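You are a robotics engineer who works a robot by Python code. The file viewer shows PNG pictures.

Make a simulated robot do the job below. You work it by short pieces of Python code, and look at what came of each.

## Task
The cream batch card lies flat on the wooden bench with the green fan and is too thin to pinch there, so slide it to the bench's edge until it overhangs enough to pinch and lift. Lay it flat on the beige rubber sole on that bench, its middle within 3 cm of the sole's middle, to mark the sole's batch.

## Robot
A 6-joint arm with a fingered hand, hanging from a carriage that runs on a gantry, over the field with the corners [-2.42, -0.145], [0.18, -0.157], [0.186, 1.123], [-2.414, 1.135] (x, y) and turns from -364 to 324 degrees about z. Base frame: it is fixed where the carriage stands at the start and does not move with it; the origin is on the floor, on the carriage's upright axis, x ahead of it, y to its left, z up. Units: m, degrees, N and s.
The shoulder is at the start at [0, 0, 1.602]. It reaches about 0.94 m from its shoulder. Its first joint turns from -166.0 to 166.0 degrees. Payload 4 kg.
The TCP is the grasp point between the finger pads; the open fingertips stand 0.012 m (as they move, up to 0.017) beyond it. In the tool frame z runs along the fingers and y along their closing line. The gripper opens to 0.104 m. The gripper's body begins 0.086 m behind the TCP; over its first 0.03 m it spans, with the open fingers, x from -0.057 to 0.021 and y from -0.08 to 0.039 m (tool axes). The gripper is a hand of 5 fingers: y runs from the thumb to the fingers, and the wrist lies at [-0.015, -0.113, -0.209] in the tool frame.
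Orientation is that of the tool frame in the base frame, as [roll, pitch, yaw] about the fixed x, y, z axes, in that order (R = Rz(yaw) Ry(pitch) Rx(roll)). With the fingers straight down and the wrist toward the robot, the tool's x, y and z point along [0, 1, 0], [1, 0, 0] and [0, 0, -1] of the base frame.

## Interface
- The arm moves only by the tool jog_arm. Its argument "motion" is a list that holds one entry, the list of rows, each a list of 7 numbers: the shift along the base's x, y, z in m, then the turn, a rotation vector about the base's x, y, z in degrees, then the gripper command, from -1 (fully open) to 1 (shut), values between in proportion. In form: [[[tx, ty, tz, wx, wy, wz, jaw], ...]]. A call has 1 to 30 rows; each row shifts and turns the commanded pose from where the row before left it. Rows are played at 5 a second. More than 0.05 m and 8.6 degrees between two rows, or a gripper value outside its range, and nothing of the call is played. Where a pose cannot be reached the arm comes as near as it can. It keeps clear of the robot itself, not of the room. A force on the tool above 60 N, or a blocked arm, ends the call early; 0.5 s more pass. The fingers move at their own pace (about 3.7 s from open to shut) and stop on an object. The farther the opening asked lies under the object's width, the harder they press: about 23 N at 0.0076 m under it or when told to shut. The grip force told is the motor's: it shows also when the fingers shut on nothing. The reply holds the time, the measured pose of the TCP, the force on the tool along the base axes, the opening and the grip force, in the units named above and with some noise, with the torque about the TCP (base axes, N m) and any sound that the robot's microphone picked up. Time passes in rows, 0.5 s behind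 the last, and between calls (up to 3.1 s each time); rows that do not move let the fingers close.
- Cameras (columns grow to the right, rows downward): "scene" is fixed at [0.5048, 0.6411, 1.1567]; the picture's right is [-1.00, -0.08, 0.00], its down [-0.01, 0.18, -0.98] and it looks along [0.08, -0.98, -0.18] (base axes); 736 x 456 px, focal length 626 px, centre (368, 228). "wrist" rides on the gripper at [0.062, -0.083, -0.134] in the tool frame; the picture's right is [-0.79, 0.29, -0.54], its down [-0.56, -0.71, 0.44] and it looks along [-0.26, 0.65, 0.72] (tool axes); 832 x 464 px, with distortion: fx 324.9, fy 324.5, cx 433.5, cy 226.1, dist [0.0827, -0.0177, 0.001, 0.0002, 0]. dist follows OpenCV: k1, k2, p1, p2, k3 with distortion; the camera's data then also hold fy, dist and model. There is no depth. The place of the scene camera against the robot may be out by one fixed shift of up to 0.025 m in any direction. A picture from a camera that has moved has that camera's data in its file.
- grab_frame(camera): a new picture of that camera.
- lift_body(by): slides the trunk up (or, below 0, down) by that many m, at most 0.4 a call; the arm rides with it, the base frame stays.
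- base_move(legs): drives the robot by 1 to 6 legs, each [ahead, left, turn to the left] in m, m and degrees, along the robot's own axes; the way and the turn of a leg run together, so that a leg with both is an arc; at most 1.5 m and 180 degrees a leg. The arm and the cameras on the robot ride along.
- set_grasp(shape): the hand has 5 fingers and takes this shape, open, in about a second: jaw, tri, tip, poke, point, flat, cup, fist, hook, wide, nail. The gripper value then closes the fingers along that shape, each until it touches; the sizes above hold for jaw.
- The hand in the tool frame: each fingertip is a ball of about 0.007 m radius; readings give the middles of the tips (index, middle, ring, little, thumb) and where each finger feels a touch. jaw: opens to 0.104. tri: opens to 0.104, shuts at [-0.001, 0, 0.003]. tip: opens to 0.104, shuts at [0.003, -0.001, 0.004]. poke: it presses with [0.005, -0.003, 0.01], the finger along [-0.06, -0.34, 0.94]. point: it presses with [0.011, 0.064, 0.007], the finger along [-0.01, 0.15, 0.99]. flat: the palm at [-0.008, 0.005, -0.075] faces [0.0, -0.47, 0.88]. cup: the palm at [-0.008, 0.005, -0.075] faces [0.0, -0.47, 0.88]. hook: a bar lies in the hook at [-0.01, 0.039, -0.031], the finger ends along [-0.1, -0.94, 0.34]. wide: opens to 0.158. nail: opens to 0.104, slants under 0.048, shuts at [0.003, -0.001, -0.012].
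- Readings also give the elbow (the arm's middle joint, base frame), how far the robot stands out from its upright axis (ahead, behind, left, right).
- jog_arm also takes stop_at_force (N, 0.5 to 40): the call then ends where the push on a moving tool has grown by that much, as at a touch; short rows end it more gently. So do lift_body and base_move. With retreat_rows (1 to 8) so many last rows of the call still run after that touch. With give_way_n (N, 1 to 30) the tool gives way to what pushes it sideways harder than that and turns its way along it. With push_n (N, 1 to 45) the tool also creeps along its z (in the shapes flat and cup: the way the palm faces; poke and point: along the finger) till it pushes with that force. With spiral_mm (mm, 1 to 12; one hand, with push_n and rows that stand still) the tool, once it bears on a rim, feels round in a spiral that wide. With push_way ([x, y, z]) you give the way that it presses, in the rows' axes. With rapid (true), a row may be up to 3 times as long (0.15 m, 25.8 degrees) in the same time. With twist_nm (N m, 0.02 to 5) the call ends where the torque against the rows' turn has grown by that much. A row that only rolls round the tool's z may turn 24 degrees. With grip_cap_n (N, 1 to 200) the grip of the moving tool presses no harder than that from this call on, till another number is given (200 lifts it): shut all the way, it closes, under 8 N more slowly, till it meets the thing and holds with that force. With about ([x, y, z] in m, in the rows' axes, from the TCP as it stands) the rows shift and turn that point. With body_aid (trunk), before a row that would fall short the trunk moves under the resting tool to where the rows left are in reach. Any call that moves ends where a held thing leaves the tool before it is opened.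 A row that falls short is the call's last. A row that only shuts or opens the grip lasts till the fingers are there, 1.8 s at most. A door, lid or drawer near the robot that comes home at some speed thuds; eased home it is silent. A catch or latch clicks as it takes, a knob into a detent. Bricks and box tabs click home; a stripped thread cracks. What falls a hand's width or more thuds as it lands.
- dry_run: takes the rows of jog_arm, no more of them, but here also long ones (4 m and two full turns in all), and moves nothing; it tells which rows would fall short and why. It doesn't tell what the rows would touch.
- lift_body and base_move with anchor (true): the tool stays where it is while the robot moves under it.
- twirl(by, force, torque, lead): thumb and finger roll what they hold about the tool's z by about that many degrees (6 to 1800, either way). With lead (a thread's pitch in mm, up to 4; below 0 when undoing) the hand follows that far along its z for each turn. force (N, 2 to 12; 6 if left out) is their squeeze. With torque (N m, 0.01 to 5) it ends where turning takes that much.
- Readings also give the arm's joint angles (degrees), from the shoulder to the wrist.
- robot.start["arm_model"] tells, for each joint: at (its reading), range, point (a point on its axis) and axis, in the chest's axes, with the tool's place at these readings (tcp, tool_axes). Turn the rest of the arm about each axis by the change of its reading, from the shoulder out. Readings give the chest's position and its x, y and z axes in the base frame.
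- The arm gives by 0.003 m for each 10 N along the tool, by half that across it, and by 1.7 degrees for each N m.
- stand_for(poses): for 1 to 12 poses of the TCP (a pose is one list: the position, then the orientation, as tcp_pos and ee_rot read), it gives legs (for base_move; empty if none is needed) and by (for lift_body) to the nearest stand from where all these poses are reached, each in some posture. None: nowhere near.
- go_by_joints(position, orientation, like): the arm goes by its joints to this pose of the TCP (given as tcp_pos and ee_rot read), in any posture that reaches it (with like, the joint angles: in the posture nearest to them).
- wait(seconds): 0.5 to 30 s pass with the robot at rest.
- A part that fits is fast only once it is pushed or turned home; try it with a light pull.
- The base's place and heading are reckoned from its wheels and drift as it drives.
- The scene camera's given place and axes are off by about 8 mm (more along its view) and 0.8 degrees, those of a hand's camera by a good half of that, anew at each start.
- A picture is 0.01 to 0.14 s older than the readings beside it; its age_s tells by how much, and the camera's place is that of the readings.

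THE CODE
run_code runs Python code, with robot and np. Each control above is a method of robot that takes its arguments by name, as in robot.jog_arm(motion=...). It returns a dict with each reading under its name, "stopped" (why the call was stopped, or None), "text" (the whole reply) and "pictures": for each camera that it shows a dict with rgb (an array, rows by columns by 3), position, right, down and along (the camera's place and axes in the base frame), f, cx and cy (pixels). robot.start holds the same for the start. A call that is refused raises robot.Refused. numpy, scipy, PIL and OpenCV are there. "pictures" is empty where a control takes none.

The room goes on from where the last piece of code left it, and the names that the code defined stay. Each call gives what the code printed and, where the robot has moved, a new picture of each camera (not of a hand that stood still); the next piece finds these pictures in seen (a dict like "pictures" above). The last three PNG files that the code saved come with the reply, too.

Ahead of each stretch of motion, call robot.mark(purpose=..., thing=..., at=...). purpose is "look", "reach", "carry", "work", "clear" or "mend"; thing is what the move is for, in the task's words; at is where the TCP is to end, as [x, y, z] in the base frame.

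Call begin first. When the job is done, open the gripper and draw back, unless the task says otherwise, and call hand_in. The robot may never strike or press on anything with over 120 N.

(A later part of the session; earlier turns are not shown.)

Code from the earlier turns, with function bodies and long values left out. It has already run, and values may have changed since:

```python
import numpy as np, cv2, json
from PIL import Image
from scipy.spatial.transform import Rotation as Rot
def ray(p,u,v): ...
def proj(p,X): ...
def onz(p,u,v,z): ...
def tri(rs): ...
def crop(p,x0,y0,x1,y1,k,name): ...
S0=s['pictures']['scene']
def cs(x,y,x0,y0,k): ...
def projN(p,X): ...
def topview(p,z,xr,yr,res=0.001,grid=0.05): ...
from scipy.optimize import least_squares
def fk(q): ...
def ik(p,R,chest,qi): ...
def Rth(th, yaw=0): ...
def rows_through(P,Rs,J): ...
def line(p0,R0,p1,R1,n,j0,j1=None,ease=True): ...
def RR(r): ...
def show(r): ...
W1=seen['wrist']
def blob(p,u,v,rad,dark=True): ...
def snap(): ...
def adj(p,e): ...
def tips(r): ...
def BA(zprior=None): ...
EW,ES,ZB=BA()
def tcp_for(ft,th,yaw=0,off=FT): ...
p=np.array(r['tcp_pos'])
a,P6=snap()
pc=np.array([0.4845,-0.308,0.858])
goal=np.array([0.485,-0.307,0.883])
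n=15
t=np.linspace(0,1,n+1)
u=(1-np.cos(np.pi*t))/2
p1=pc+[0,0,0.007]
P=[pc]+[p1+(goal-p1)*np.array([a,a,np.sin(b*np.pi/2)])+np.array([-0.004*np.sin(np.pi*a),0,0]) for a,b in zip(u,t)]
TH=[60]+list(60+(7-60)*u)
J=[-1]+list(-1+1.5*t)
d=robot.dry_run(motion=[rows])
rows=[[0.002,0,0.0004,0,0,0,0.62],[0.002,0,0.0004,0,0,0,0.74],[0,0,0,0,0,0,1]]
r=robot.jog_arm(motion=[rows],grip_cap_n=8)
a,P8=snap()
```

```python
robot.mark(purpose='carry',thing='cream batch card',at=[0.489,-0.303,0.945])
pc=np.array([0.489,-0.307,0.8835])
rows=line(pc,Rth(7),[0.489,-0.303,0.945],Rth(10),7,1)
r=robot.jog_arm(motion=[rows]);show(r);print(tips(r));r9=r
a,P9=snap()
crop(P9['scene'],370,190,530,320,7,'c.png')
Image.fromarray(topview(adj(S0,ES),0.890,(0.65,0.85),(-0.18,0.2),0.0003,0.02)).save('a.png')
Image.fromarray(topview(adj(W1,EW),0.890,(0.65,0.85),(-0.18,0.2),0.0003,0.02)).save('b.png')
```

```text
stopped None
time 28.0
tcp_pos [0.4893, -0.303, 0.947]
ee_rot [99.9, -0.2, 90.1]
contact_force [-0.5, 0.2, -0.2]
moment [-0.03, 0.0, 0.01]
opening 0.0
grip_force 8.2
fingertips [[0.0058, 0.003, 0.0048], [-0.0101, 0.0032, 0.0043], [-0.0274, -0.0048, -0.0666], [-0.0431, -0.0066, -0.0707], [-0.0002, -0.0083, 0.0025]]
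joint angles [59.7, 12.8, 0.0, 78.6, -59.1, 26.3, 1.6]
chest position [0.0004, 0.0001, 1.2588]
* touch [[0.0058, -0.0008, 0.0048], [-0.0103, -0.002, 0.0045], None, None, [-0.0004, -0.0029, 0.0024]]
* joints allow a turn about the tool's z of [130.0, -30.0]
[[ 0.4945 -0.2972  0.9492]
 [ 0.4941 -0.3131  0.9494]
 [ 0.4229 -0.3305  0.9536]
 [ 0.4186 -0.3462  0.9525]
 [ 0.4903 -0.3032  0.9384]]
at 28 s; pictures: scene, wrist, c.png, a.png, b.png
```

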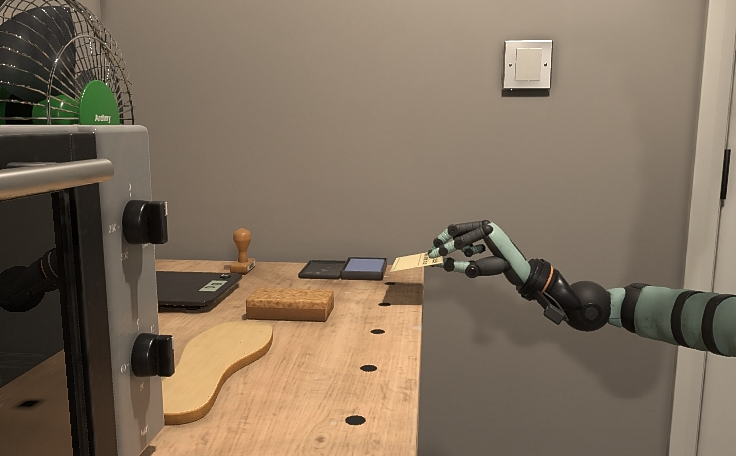

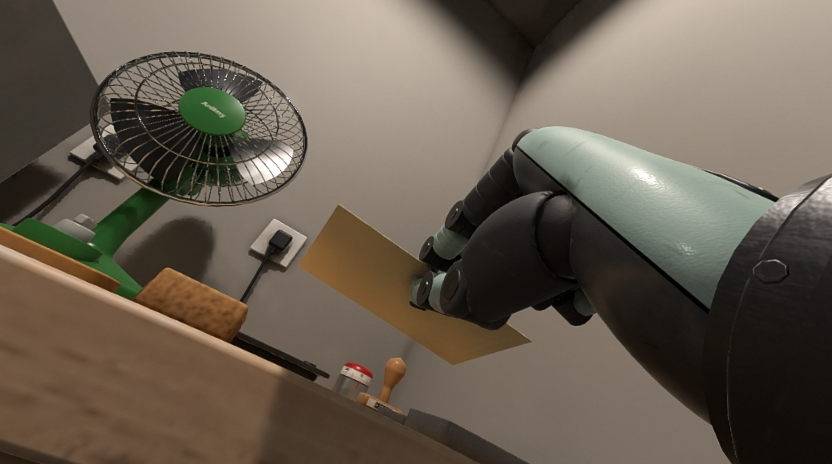

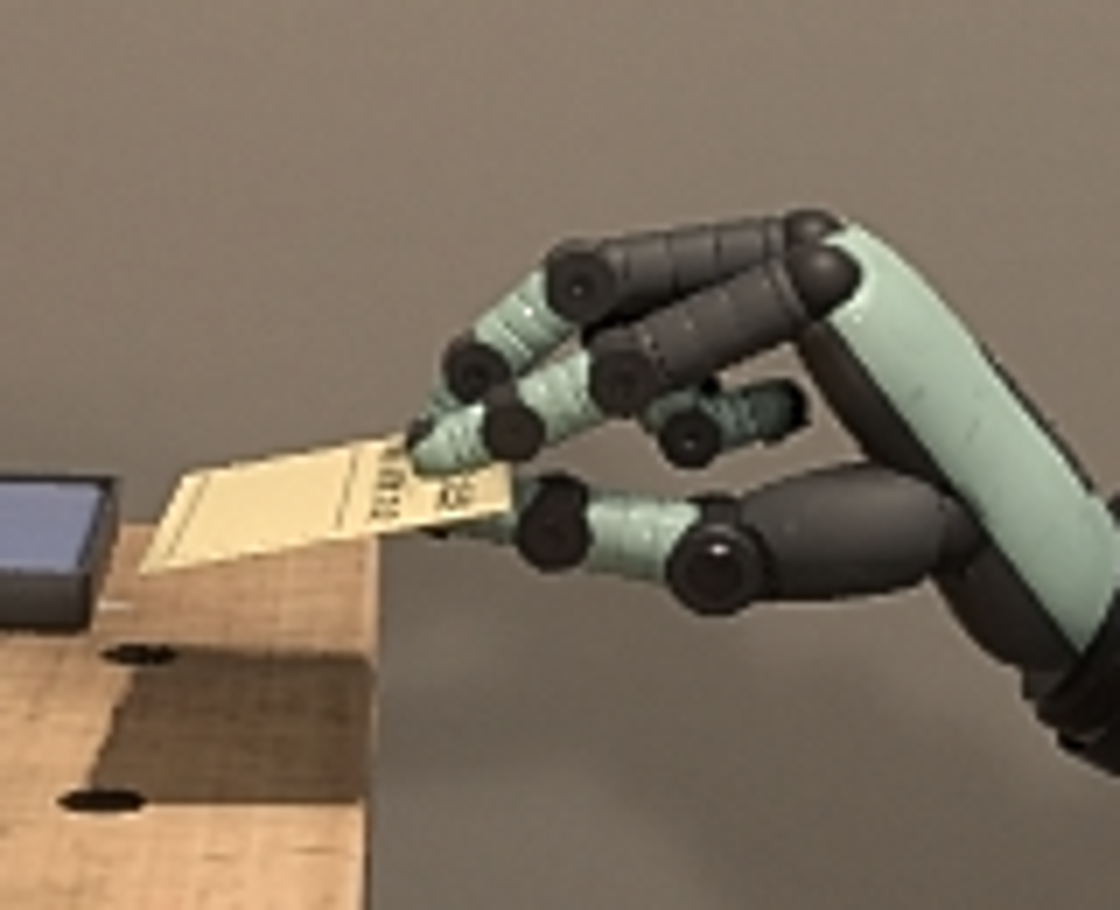

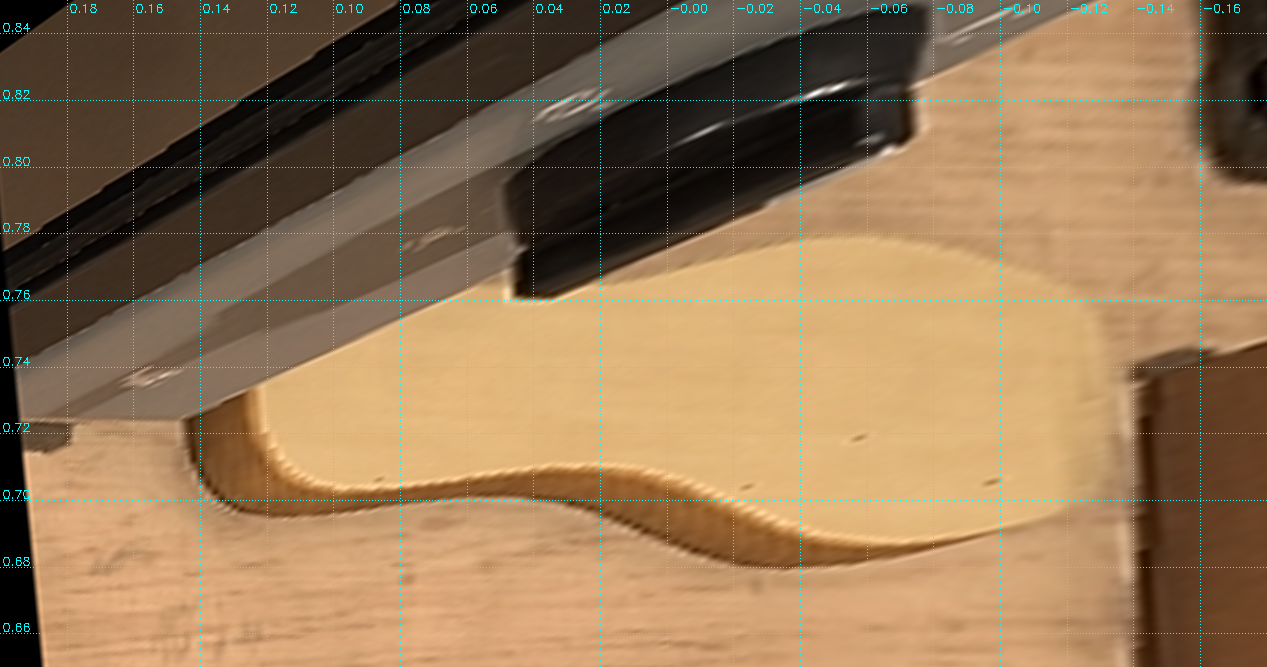

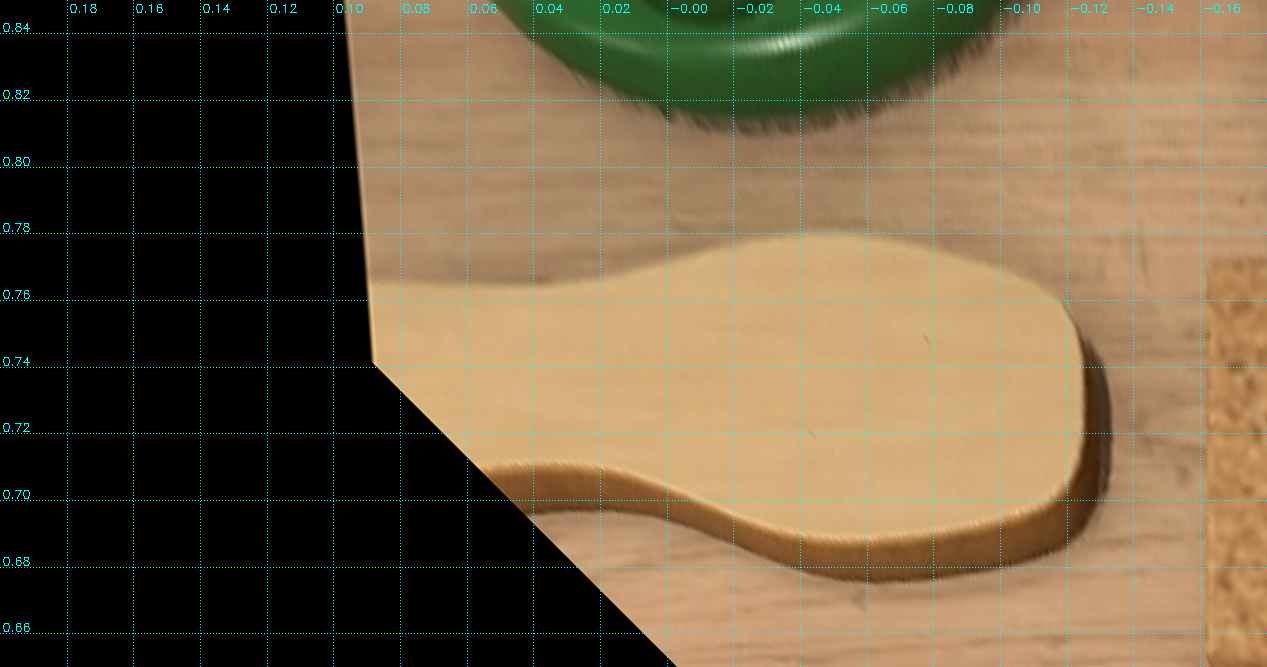

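```python
CC=np.array([[0.0635,0,-0.038],[0.0635,0,0.038],[-0.0635,0,0.038],[-0.0635,0,-0.038]]) # nearL, farL, farR, nearR in tool-like axes
def cardfit(r,obs):
    Rt=RR(r);pt=np.array(r['tcp_pos'])
    def C(x): return CC@Rot.from_rotvec(x[3:]).as_matrix().T+x[:3]
    def f(x):
        X=C(x)@Rt.T+pt
        return np.concatenate([projN(p,X[i])[0]-uv for p,i,uv in obs])
    res=least_squares(f,[0,0,0.03,0,0,0])
    print('centre tool',res.x[:3],'rot',np.degrees(res.x[3:]),'res',np.round(res.fun,1))
    print(C(res.x)@Rt.T+pt)
    return C(res.x)
w=adj(P9['wrist'],EW);sc=adj(P9['scene'],ES)
CT=cardfit(r9,[(w,0,(338.5,204.5)),(w,1,(299,266)),(w,2,(453,364.5)),(w,3,(531.5,341.5)),(sc,0,cs(511,510,370,190,7)),(sc,1,cs(138,574,370,190,7)),(sc,2,cs(186,474,370,190,7))])
print(CT)
# hand's lowest parts, in tool axes, from the side view
def toolpt(pic,r,uv,xt):
    o,d=ray(pic,*uv);Rt=RR(r);o=Rt.T@(o-r['tcp_pos']);d=Rt.T@d
    return o+d*(xt-o[0])/d[0]
crop(P9['scene'],480,230,736,360,5,'c.png')
crop(P9['wrist'],280,180,550,390,4,'b.png')
LOW={'cam1':toolpt(sc,r9,(557,326),0.062),'cam2':toolpt(sc,r9,(544,317),0.062),'cuff':toolpt(sc,r9,(519,295),-0.015),'cuff2':toolpt(sc,r9,(529,302),-0.015),'ball':toolpt(sc,r9,(576,329),-0.015),'ballb':toolpt(sc,r9,(587,332),-0.015),'thk':toolpt(sc,r9,(470,277.5),0),'thk2':toolpt(sc,r9,(447,271.5),0),'tht':toolpt(sc,r9,(431,266),0)}
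for k,v in LOW.items(): print(k,v,[np.round((Rth(t)@v)[[0,2]],3) for t in (25,30,35,40,45)])
```

```text
centre tool [-0.0022 -0.0035  0.0275] rot [ 1.8367 -1.0172  3.3756] res [-0.3  0.4 -0.8  0.1 -0.3  0.3  0.4  0.1 -0.1 -1.3  0.4 -1.2  0.2 -1.1]
[[ 0.4803 -0.2412  0.9502]
 [ 0.5547 -0.2423  0.9347]
 [ 0.5513 -0.369   0.9274]
 [ 0.4769 -0.368   0.9429]]
[[ 0.0618  0.0014 -0.0093]
 [ 0.0605 -0.001   0.0666]
 [-0.0662 -0.0085  0.0643]
 [-0.0649 -0.006  -0.0117]]
cam1 [ 0.062  -0.1152 -0.1535] [array([-0.188, -0.04 ]), array([-0.191, -0.023]), array([-0.192, -0.006]), array([-0.192,  0.01 ]), array([-0.19 ,  0.027])]
cam2 [ 0.062  -0.0996 -0.1374] [array([-0.167, -0.032]), array([-0.169, -0.018]), array([-0.17 , -0.003]), array([-0.169,  0.012]), array([-0.168,  0.027])]
cuff [-0.015  -0.0861 -0.1154] [array([-0.141, -0.029]), array([-0.143, -0.017]), array([-0.144, -0.004]), array([-0.144,  0.008]), array([-0.142,  0.021])]
cuff2 [-0.015  -0.0992 -0.1288] [array([-0.159, -0.036]), array([-0.161, -0.022]), array([-0.162, -0.007]), array([-0.162,  0.007]), array([-0.161,  0.021])]
ball [-0.015  -0.1518 -0.193 ] [array([-0.239, -0.056]), array([-0.243, -0.035]), array([-0.245, -0.014]), array([-0.245,  0.008]), array([-0.244,  0.029])]
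ballb [-0.015  -0.1589 -0.2087] [array([-0.256, -0.056]), array([-0.26 , -0.033]), array([-0.262, -0.01 ]), array([-0.262,  0.012]), array([-0.26 ,  0.035])]
thk [ 0.     -0.044  -0.0457] [array([-0.06 , -0.021]), array([-0.062, -0.015]), array([-0.063, -0.01 ]), array([-0.063, -0.004]), array([-0.063,  0.001])]
thk2 [ 0.     -0.0297 -0.013 ] [array([-0.024, -0.021]), array([-0.026, -0.019]), array([-0.028, -0.017]), array([-0.029, -0.014]), array([-0.03 , -0.012])]
tht [ 0.     -0.0176  0.0094] [array([ 0.001, -0.02 ]), array([-0.001, -0.02 ]), array([-0.002, -0.02 ]), array([-0.004, -0.02 ]), array([-0.006, -0.019])]
at 28 s; pictures: c.png, b.png
```

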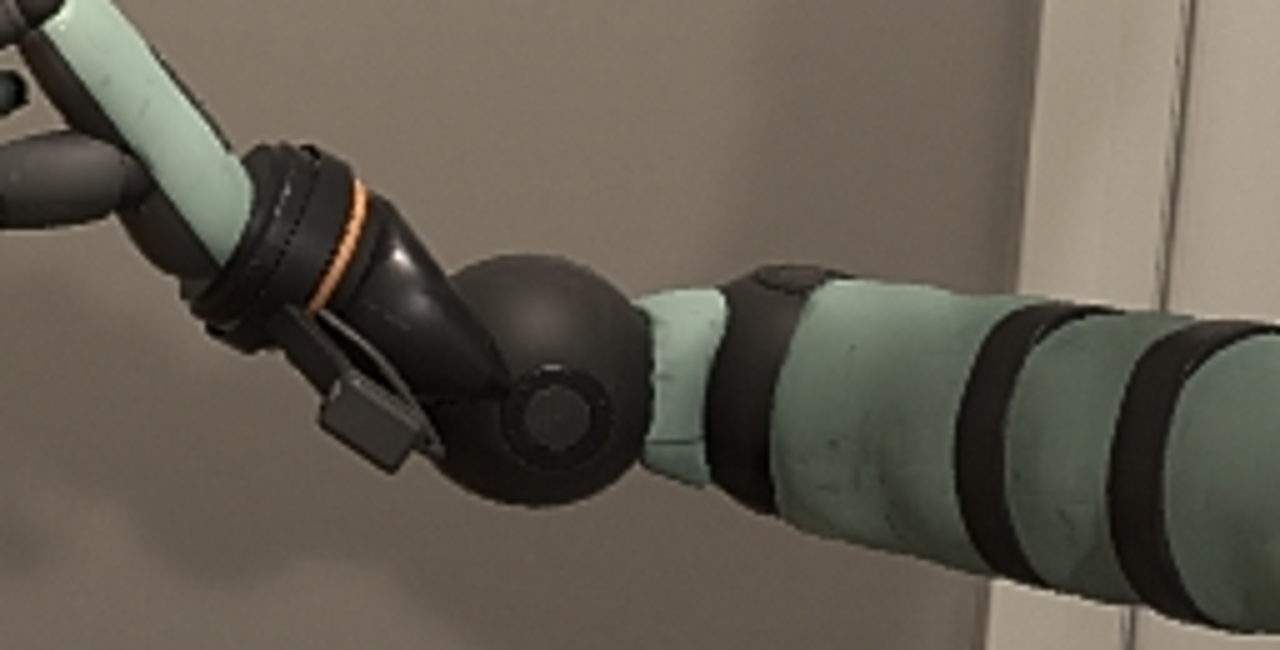

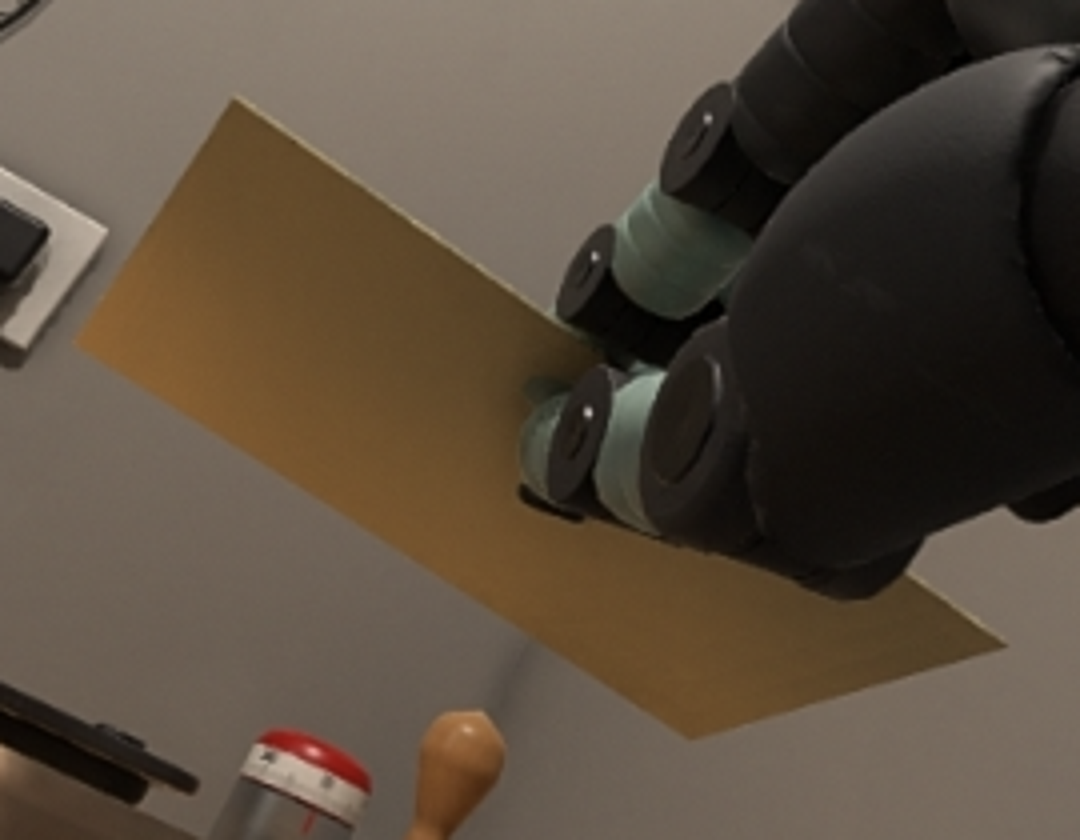

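```python
def cardR(CT):
    x=CT[0]-CT[3];z=CT[1]-CT[0];x/=np.linalg.norm(x);z/=np.linalg.norm(z)
    return np.stack([x,np.cross(z,x),z],1)
Rp=Rth(46)@cardR(CT).T
far=(CT[1]+CT[2])/2
place=np.array([0.767,-0.002,0.891])-Rp@far
hover=place+[0,0,0.015]
print(place,Rot.from_matrix(Rp).as_euler('xyz',degrees=True))
pc=np.array([0.489,-0.303,0.946]);n=16
t=np.linspace(0,1,n+1);u=(1-np.cos(np.pi*t))/2
c1=pc+[0.02,0.08,0.055];c2=hover+[-0.06,-0.03,0.055]
P=[(1-a)**3*pc+3*a*(1-a)**2*c1+3*a*a*(1-a)*c2+a**3*hover for a in u]
rv=Rot.from_matrix(Rp@Rth(10).T).as_rotvec()
ur=(1-np.cos(np.pi*np.clip(t/0.85,0,1)))/2
Rs=[Rot.from_rotvec(rv*a).as_matrix()@Rth(10) for a in ur]
worst=1
for p_,R_ in zip(P,Rs):
    L=np.array(list(LOW.values()))@R_.T+p_
    cl=np.hypot(np.maximum(0.507-L[:,0],0),np.maximum(L[:,2]-0.88,0)).min();worst=min(worst,cl)
    print(p_,'clear',round(cl,3),'card far',p_+R_@far)
rows=rows_through(P,Rs,[1]*len(P))
d=robot.dry_run(motion=[rows]);print(d['text'])
if 'every row is in reach' in d['text'] and worst>0.03:
    robot.mark(purpose='carry',thing='cream batch card',at=[float(v) for v in place])
    r=robot.jog_arm(motion=[rows]);show(r);r10=r
    a,P10=snap()
    crop(P10['scene'],150,250,370,430,5,'c.png')
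    crop(P10['wrist'],200,130,600,440,3,'b.png')
    Image.fromarray(topview(adj(P10['wrist'],EW),0.891,(0.65,0.85),(-0.18,0.2),0.0003,0.02)).save('a.png')
```

```text
[ 0.7232 -0.0001  0.9399] [134.2079   1.6624  93.1093]
[ 0.489 -0.303  0.946] clear 0.048 card far [ 0.5526 -0.3058  0.93  ]
[ 0.4896 -0.3007  0.9476] clear 0.05 card far [ 0.5531 -0.3035  0.931 ]
[ 0.4919 -0.2934  0.9521] clear 0.054 card far [ 0.555  -0.2961  0.9341]
[ 0.4968 -0.2805  0.9589] clear 0.06 card far [ 0.5592 -0.2831  0.9386]
[ 0.5057 -0.2615  0.9671] clear 0.066 card far [ 0.567  -0.2639  0.9437]
[ 0.5197 -0.236   0.9756] clear 0.073 card far [ 0.5795 -0.2383  0.9486]
[ 0.5392 -0.2048  0.9832] clear 0.081 card far [ 0.5971 -0.2069  0.9524]
[ 0.5635 -0.1695  0.9889] clear 0.089 card far [ 0.6192 -0.1716  0.9541]
[ 0.5911 -0.1328  0.9917] clear 0.092 card far [ 0.6444 -0.1348  0.9533]
[ 0.6199 -0.0975  0.9914] clear 0.092 card far [ 0.6706 -0.0994  0.9497]
[ 0.6475 -0.0663  0.9881] clear 0.088 card far [ 0.6958 -0.0682  0.9436]
[ 0.6718 -0.0412  0.9823] clear 0.083 card far [ 0.718  -0.0431  0.9357]
[ 0.6915 -0.0229  0.975 ] clear 0.076 card far [ 0.7363 -0.0248  0.927 ]
[ 0.7062 -0.011   0.9675] clear 0.068 card far [ 0.7501 -0.0129  0.9187]
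[ 0.716  -0.0042  0.9609] clear 0.062 card far [ 0.7598 -0.0061  0.912 ]
[ 0.7215 -0.001   0.9565] clear 0.057 card far [ 0.7652 -0.0029  0.9076]
[ 0.7232 -0.0001  0.9549] clear 0.056 card far [ 0.767 -0.002  0.906]
every row is in reach
fingertips at the last pose, as now bent (base frame): [[0.728, 0.007, 0.953], [0.729, -0.009, 0.954], [0.674, -0.028, 0.997], [0.67, -0.044, 1.0], [0.72, 0.0, 0.946]]
stopped None
time 31.7
tcp_pos [0.7227, 0.0001, 0.9549]
ee_rot [134.0, 1.7, 93.3]
contact_force [-0.3, -0.3, -0.1]
moment [-0.02, 0.05, 0.01]
opening 0.0
grip_force 2.5
fingertips [[0.0059, 0.0043, 0.0039], [-0.0103, 0.0006, 0.0036], [-0.0274, -0.0048, -0.0666], [-0.0431, -0.0066, -0.0707], [-0.0002, -0.005, 0.0017]]
joint angles [4.3, 23.2, 0.0, 89.7, -8.2, -29.9, 1.5]
chest position [0.0003, 0.0001, 1.2588]
* joints allow a turn about the tool's z of [100.0, -190.0]
at 32 s; pictures: scene, wrist, c.png, b.png, a.png
```

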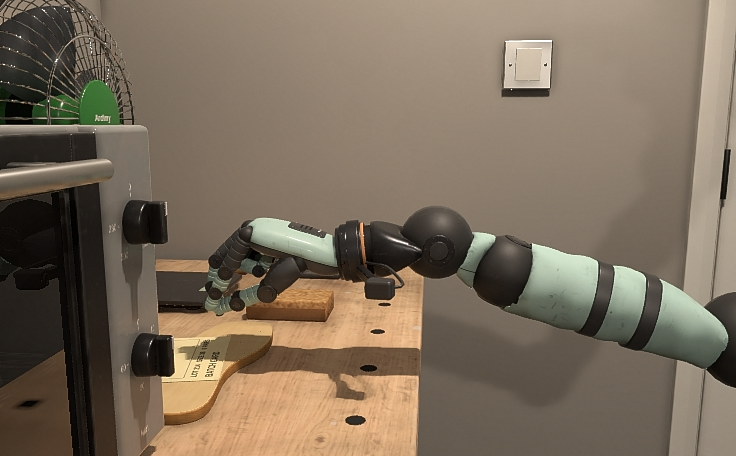

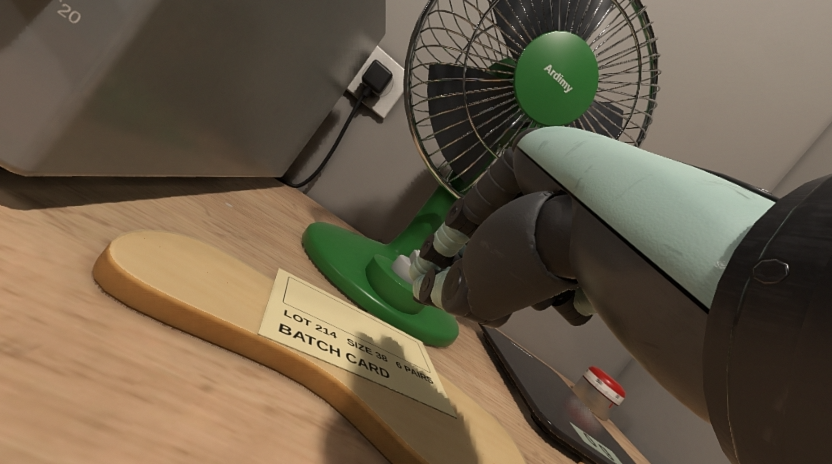

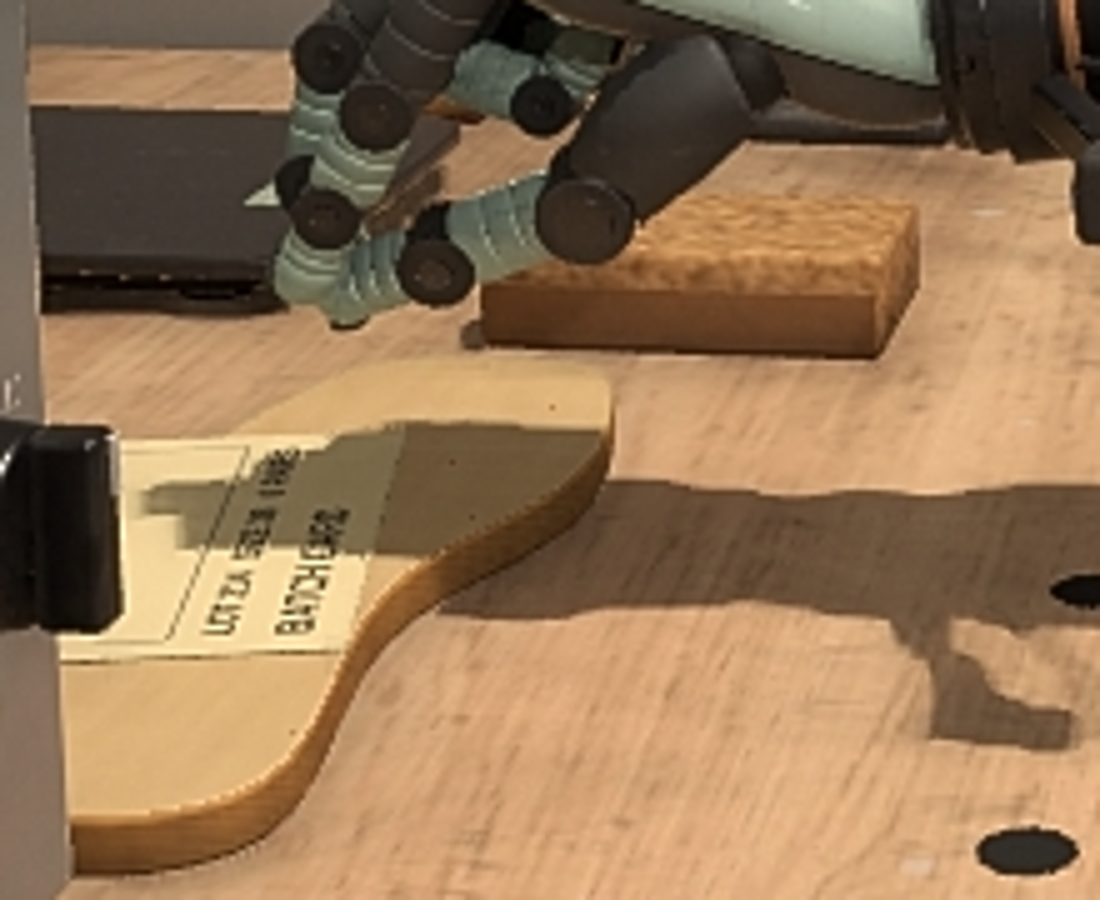

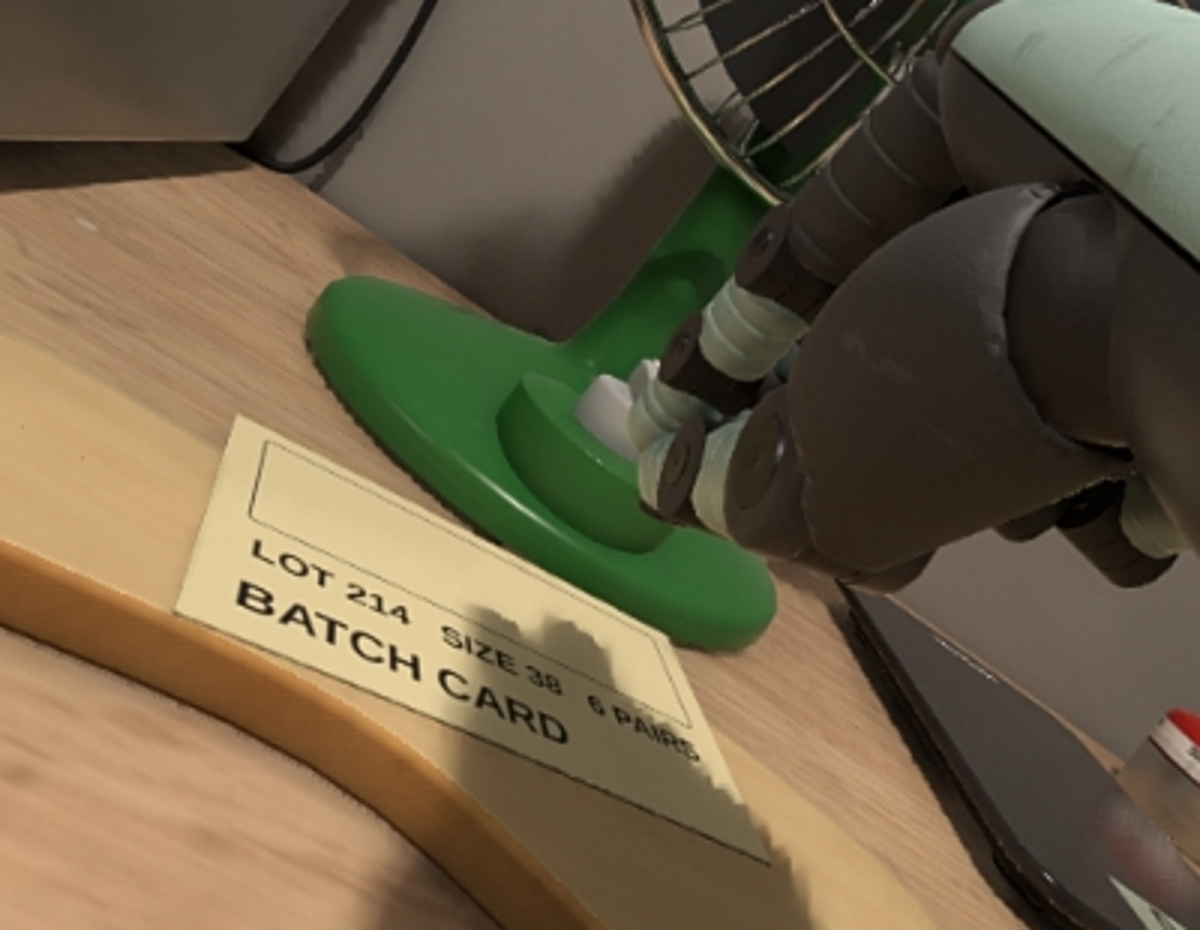

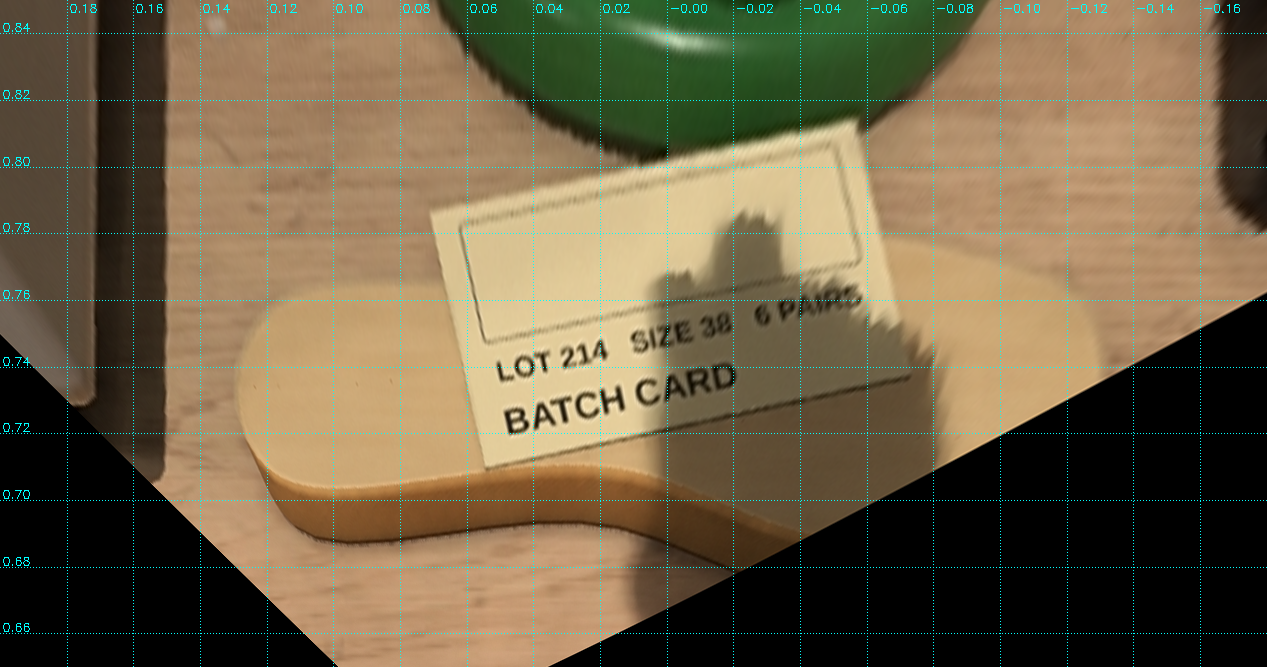

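```python
print(r['text'][-400:])
w=adj(P10['wrist'],EW);sc=adj(P10['scene'],ES)
def flatfit(obs,x0=(0.75,0,0.892,0)):
    L=np.array([[-0.038,0.0635,0],[0.038,0.0635,0],[0.038,-0.0635,0],[-0.038,-0.0635,0]])
    C=lambda x:L@Rot.from_euler('z',x[3]).as_matrix().T+x[:3]
    res=least_squares(lambda x:np.concatenate([projN(p,C(x)[i])[0]-uv for p,i,uv in obs]),x0)
    print('card centre',res.x[:3],'yaw',np.degrees(res.x[3]),'res',np.round(res.fun,1));print(C(res.x));return C(res.x)
ow=[(w,0,cs(174,610,200,130,3)),(w,1,cs(238,414,200,130,3)),(w,2,cs(667,635,200,130,3)),(w,3,cs(770,862,200,130,3))]
os_=[(sc,0,cs(341,651,150,250,5)),(sc,3,cs(406,429,150,250,5))]
flatfit(ow);CW=flatfit(ow+os_)
print('hub',tri([ray(adj(P9['wrist'],EW),212,110),ray(w,557,78)]))
for uv in [(545,565),(620,615),(680,645),(480,530)]: print('fan base',onz(w,*cs(*uv,200,130,3),0.880))
Image.fromarray(topview(w,0.8925,(0.65,0.85),(-0.18,0.2),0.0003,0.02)).save('a.png')
Image.fromarray(topview(sc,0.8925,(0.65,0.85),(-0.18,0.2),0.0003,0.02)).save('b.png')
Image.fromarray(topview(adj(W1,EW),0.885,(0.75,1.0),(-0.18,0.2),0.0003,0.02)).save('c.png')
q=np.array(r['joint angles'])
for ft,th in [([0.81,-0.008,0.92],98),([0.81,-0.008,0.893],98),([0.775,-0.008,0.893],98),([0.78,-0.008,0.95],95)]:
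    q,e=ik(tcp_for(ft,th),Rth(th),np.array([0,0,1.2588]),q);print(np.round(q),e)
```

```text
, -0.005, 0.0017]]
joint angles: [4.3, 23.2, 0.0, 89.7, -8.2, -29.9, 1.5]
elbow: [0.1775, -0.0144, 0.9277]
joints allow a turn about the tool's z of: [100.0, -190.0]
trunk travel left (down, up): [-0.209, 0.389]
robot x, y, heading: [0.0006, 0.0009, -0.1]
stands out: [0.74, 0.094, 0.094, 0.101]
chest position: [0.0003, 0.0001, 1.2588]
chest axes: [[1.0, 0.0, 0.0], [0.0, 1.0, 0.0], [0.0, 0.0, 1.0]]
card centre [0.7565 0.0005 0.8936] yaw 12.302696878743891 res [ 0.2 -0.1 -0.2 -0.1 -0.1  0.2  0.   0.1]
[[ 0.7058  0.0545  0.8936]
 [ 0.7801  0.0707  0.8936]
 [ 0.8072 -0.0534  0.8936]
 [ 0.7329 -0.0696  0.8936]]
card centre [0.7573 0.0004 0.8931] yaw 12.108672789912102 res [ 0.3 -0.4  0.1  0.2 -0.3  0.4 -0.6 -0.   0.6 -0.6  0.   0.3]
[[ 0.7069  0.0545  0.8931]
 [ 0.7812  0.0705  0.8931]
 [ 0.8078 -0.0537  0.8931]
 [ 0.7335 -0.0696  0.8931]]
hub (array([ 0.8452, -0.0188,  1.1453]), [0.00025022759368432387, 0.00025022759368421296])
fan base [ 0.8388 -0.0217  0.88  ]
fan base [ 0.8377 -0.0499  0.88  ]
fan base [ 0.8443 -0.0743  0.88  ]
fan base [0.8344 0.0015 0.88  ]
[  3.  61.   0.  43.  -5. -75.   3.] 3.059472066892618e-14
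[  2.  60.   0.  40.  -4. -72.   1.] 1.4701541120816664e-14
[  3.  52.   0.  58. -10. -80.   7.] 2.2103442536538378e-14
[  5.  54.   0.  62. -27. -84.  22.] 2.668437378283028e-13
at 32 s; pictures: a.png, b.png, c.png
```

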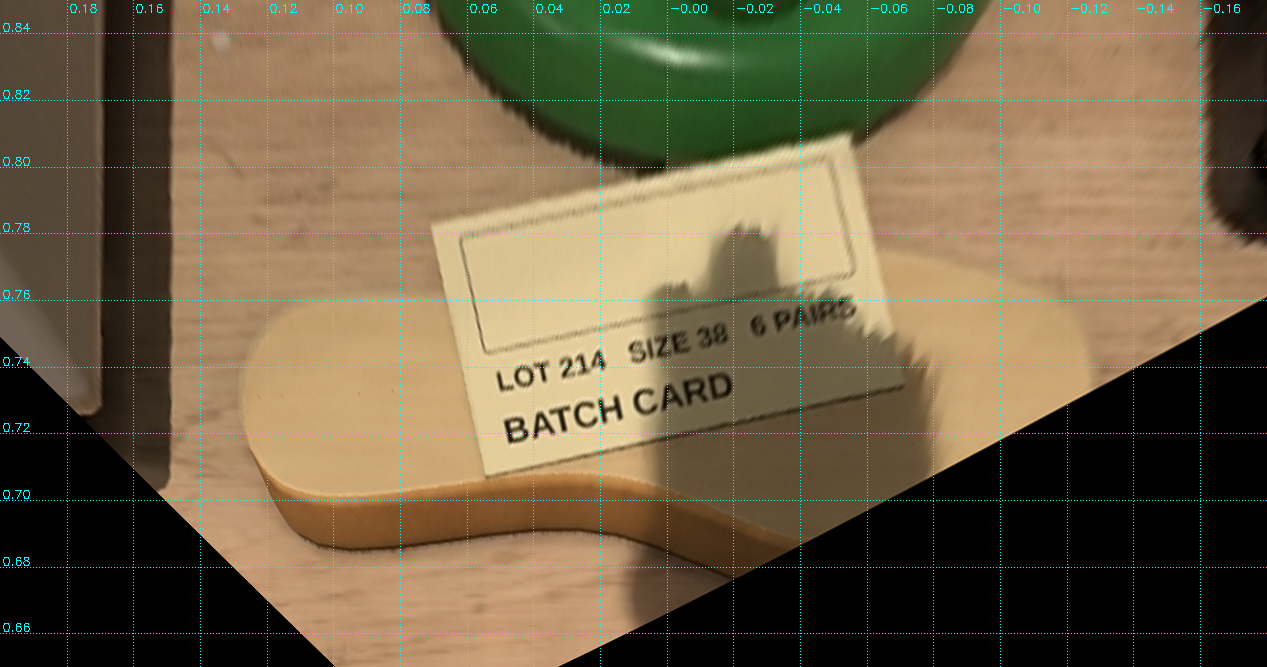

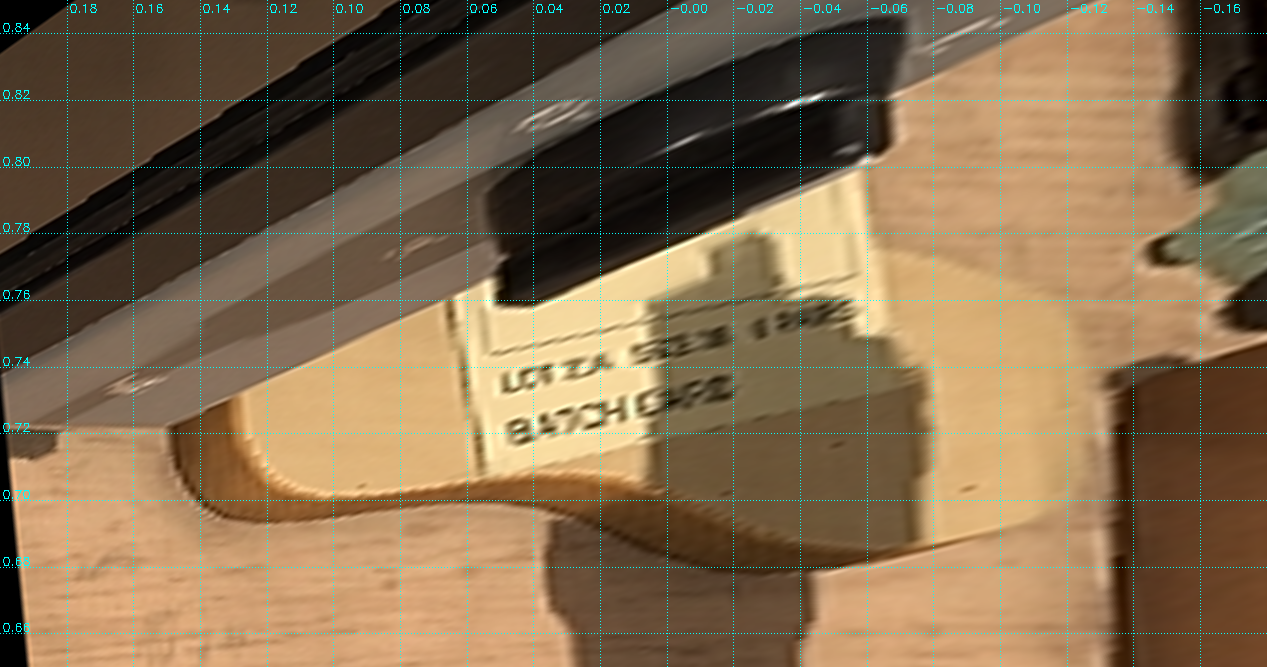

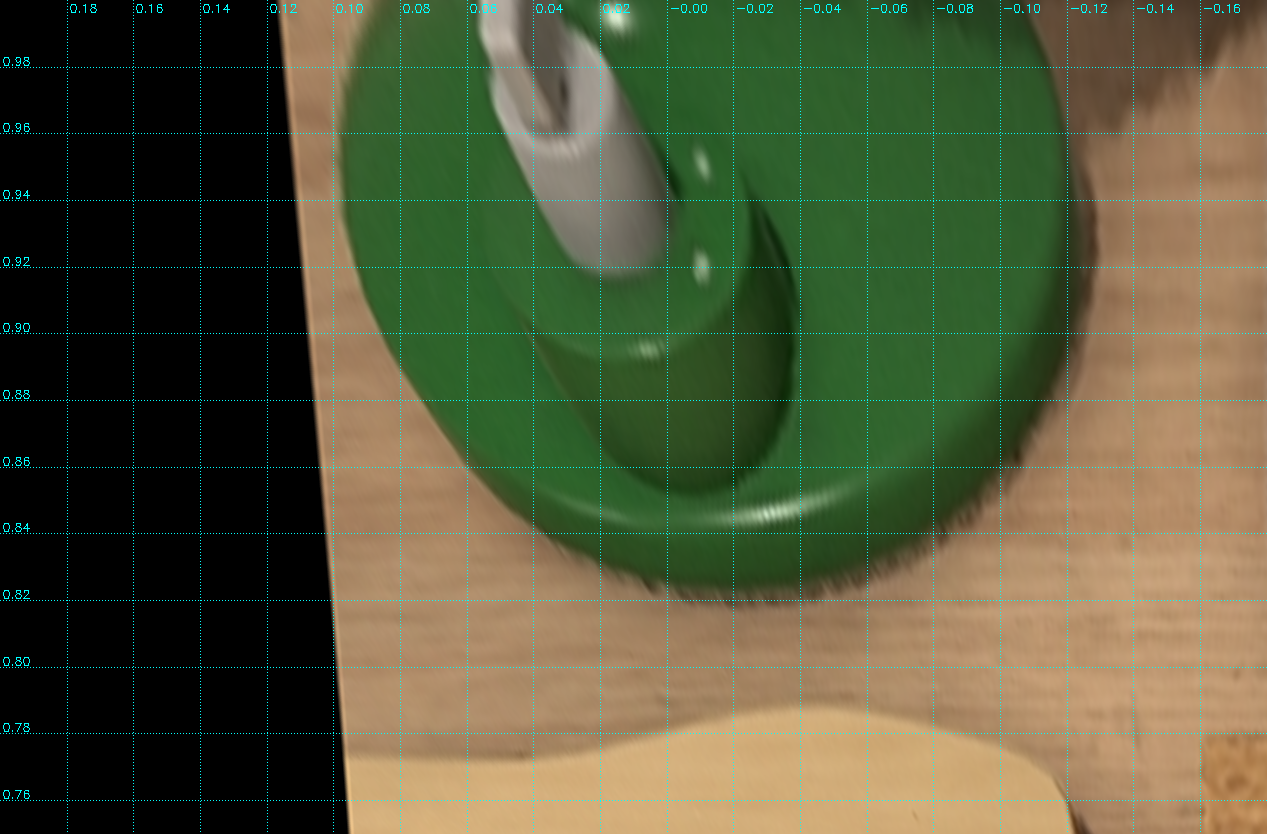

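```python
robot.mark(purpose='mend',thing='cream batch card',at=[0.809,-0.013,0.894])
r=robot.set_grasp(shape='poke');show(r)
FI=np.array(r['fingertips'][0])
Rm=Rth(68)
hov=np.array([0.810,-0.008,0.915])-Rm@FI
n=9;t=np.linspace(0,1,n+1);u=(1-np.cos(np.pi*t))/2
pc=hover.copy();c1=np.array([hov[0],hov[1],0.955])
P=[(1-a)**2*pc+2*a*(1-a)*c1+a*a*hov for a in u]
rv=Rot.from_matrix(Rm@Rp.T).as_rotvec()
Rs=[Rot.from_rotvec(rv*a).as_matrix()@Rp for a in u]
rows=rows_through(P,Rs,[-1]*len(P))
d=robot.dry_run(motion=[rows]);print(d['text'])
if 'every row is in reach' in d['text'] and np.linalg.norm(FI-[0.0054,-0.0006,0.0034])<0.008:
    r=robot.jog_arm(motion=[rows]);show(r);print(tips(r))
a,P11=snap()
crop(P11['scene'],130,230,350,410,5,'c.png')
crop(P11['wrist'],250,150,600,420,3,'b.png')
Image.fromarray(topview(adj(P11['wrist'],EW),0.893,(0.67,0.87),(-0.18,0.2),0.0003,0.02)).save('a.png')
```

```text
stopped None
time 33.3
tcp_pos [0.7224, -0.0, 0.9546]
ee_rot [134.1, 1.7, 93.2]
contact_force [0.2, -0.8, -0.3]
moment [0.0, 0.0, 0.0]
opening 0.0
grip_force 0.1
fingertips [[0.0057, 0.0028, 0.0045], [-0.0101, -0.0038, -0.0449], [-0.0268, -0.0064, -0.0512], [-0.0413, -0.0092, -0.0542], [0.0107, 0.0016, -0.0383]]
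joint angles [4.3, 23.2, 0.0, 89.7, -8.2, -29.9, 1.5]
chest position [0.0003, 0.0001, 1.2588]
every row is in reach
fingertips at the last pose, as now bent (base frame): [[0.81, -0.007, 0.915], [0.785, -0.023, 0.958], [0.78, -0.039, 0.962], [0.776, -0.055, 0.964], [0.792, -0.003, 0.953]]
stopped None
time 35.5
tcp_pos [0.805, -0.0131, 0.9174]
ee_rot [158.2, 0.1, 90.1]
contact_force [-0.5, -0.3, 0.6]
moment [0.0, 0.0, 0.0]
opening 0.0
grip_force 0.1
fingertips [[0.0051, -0.0007, 0.0035], [-0.01, -0.0034, -0.0472], [-0.0262, -0.0066, -0.0553], [-0.0422, -0.0093, -0.062], [0.0059, -0.0033, -0.0417]]
joint angles [3.1, 46.5, 0.0, 57.4, -3.7, -45.0, 0.9]
chest position [0.0003, 0.0, 1.2588]
* joints allow a turn about the tool's z of [50.0, -40.0]
[[ 0.8056 -0.008   0.9139]
 [ 0.7843 -0.0231  0.96  ]
 [ 0.7784 -0.0393  0.9663]
 [ 0.7734 -0.0553  0.9716]
 [ 0.7864 -0.0072  0.9549]]
at 36 s; pictures: scene, wrist, c.png, b.png, a.png
```

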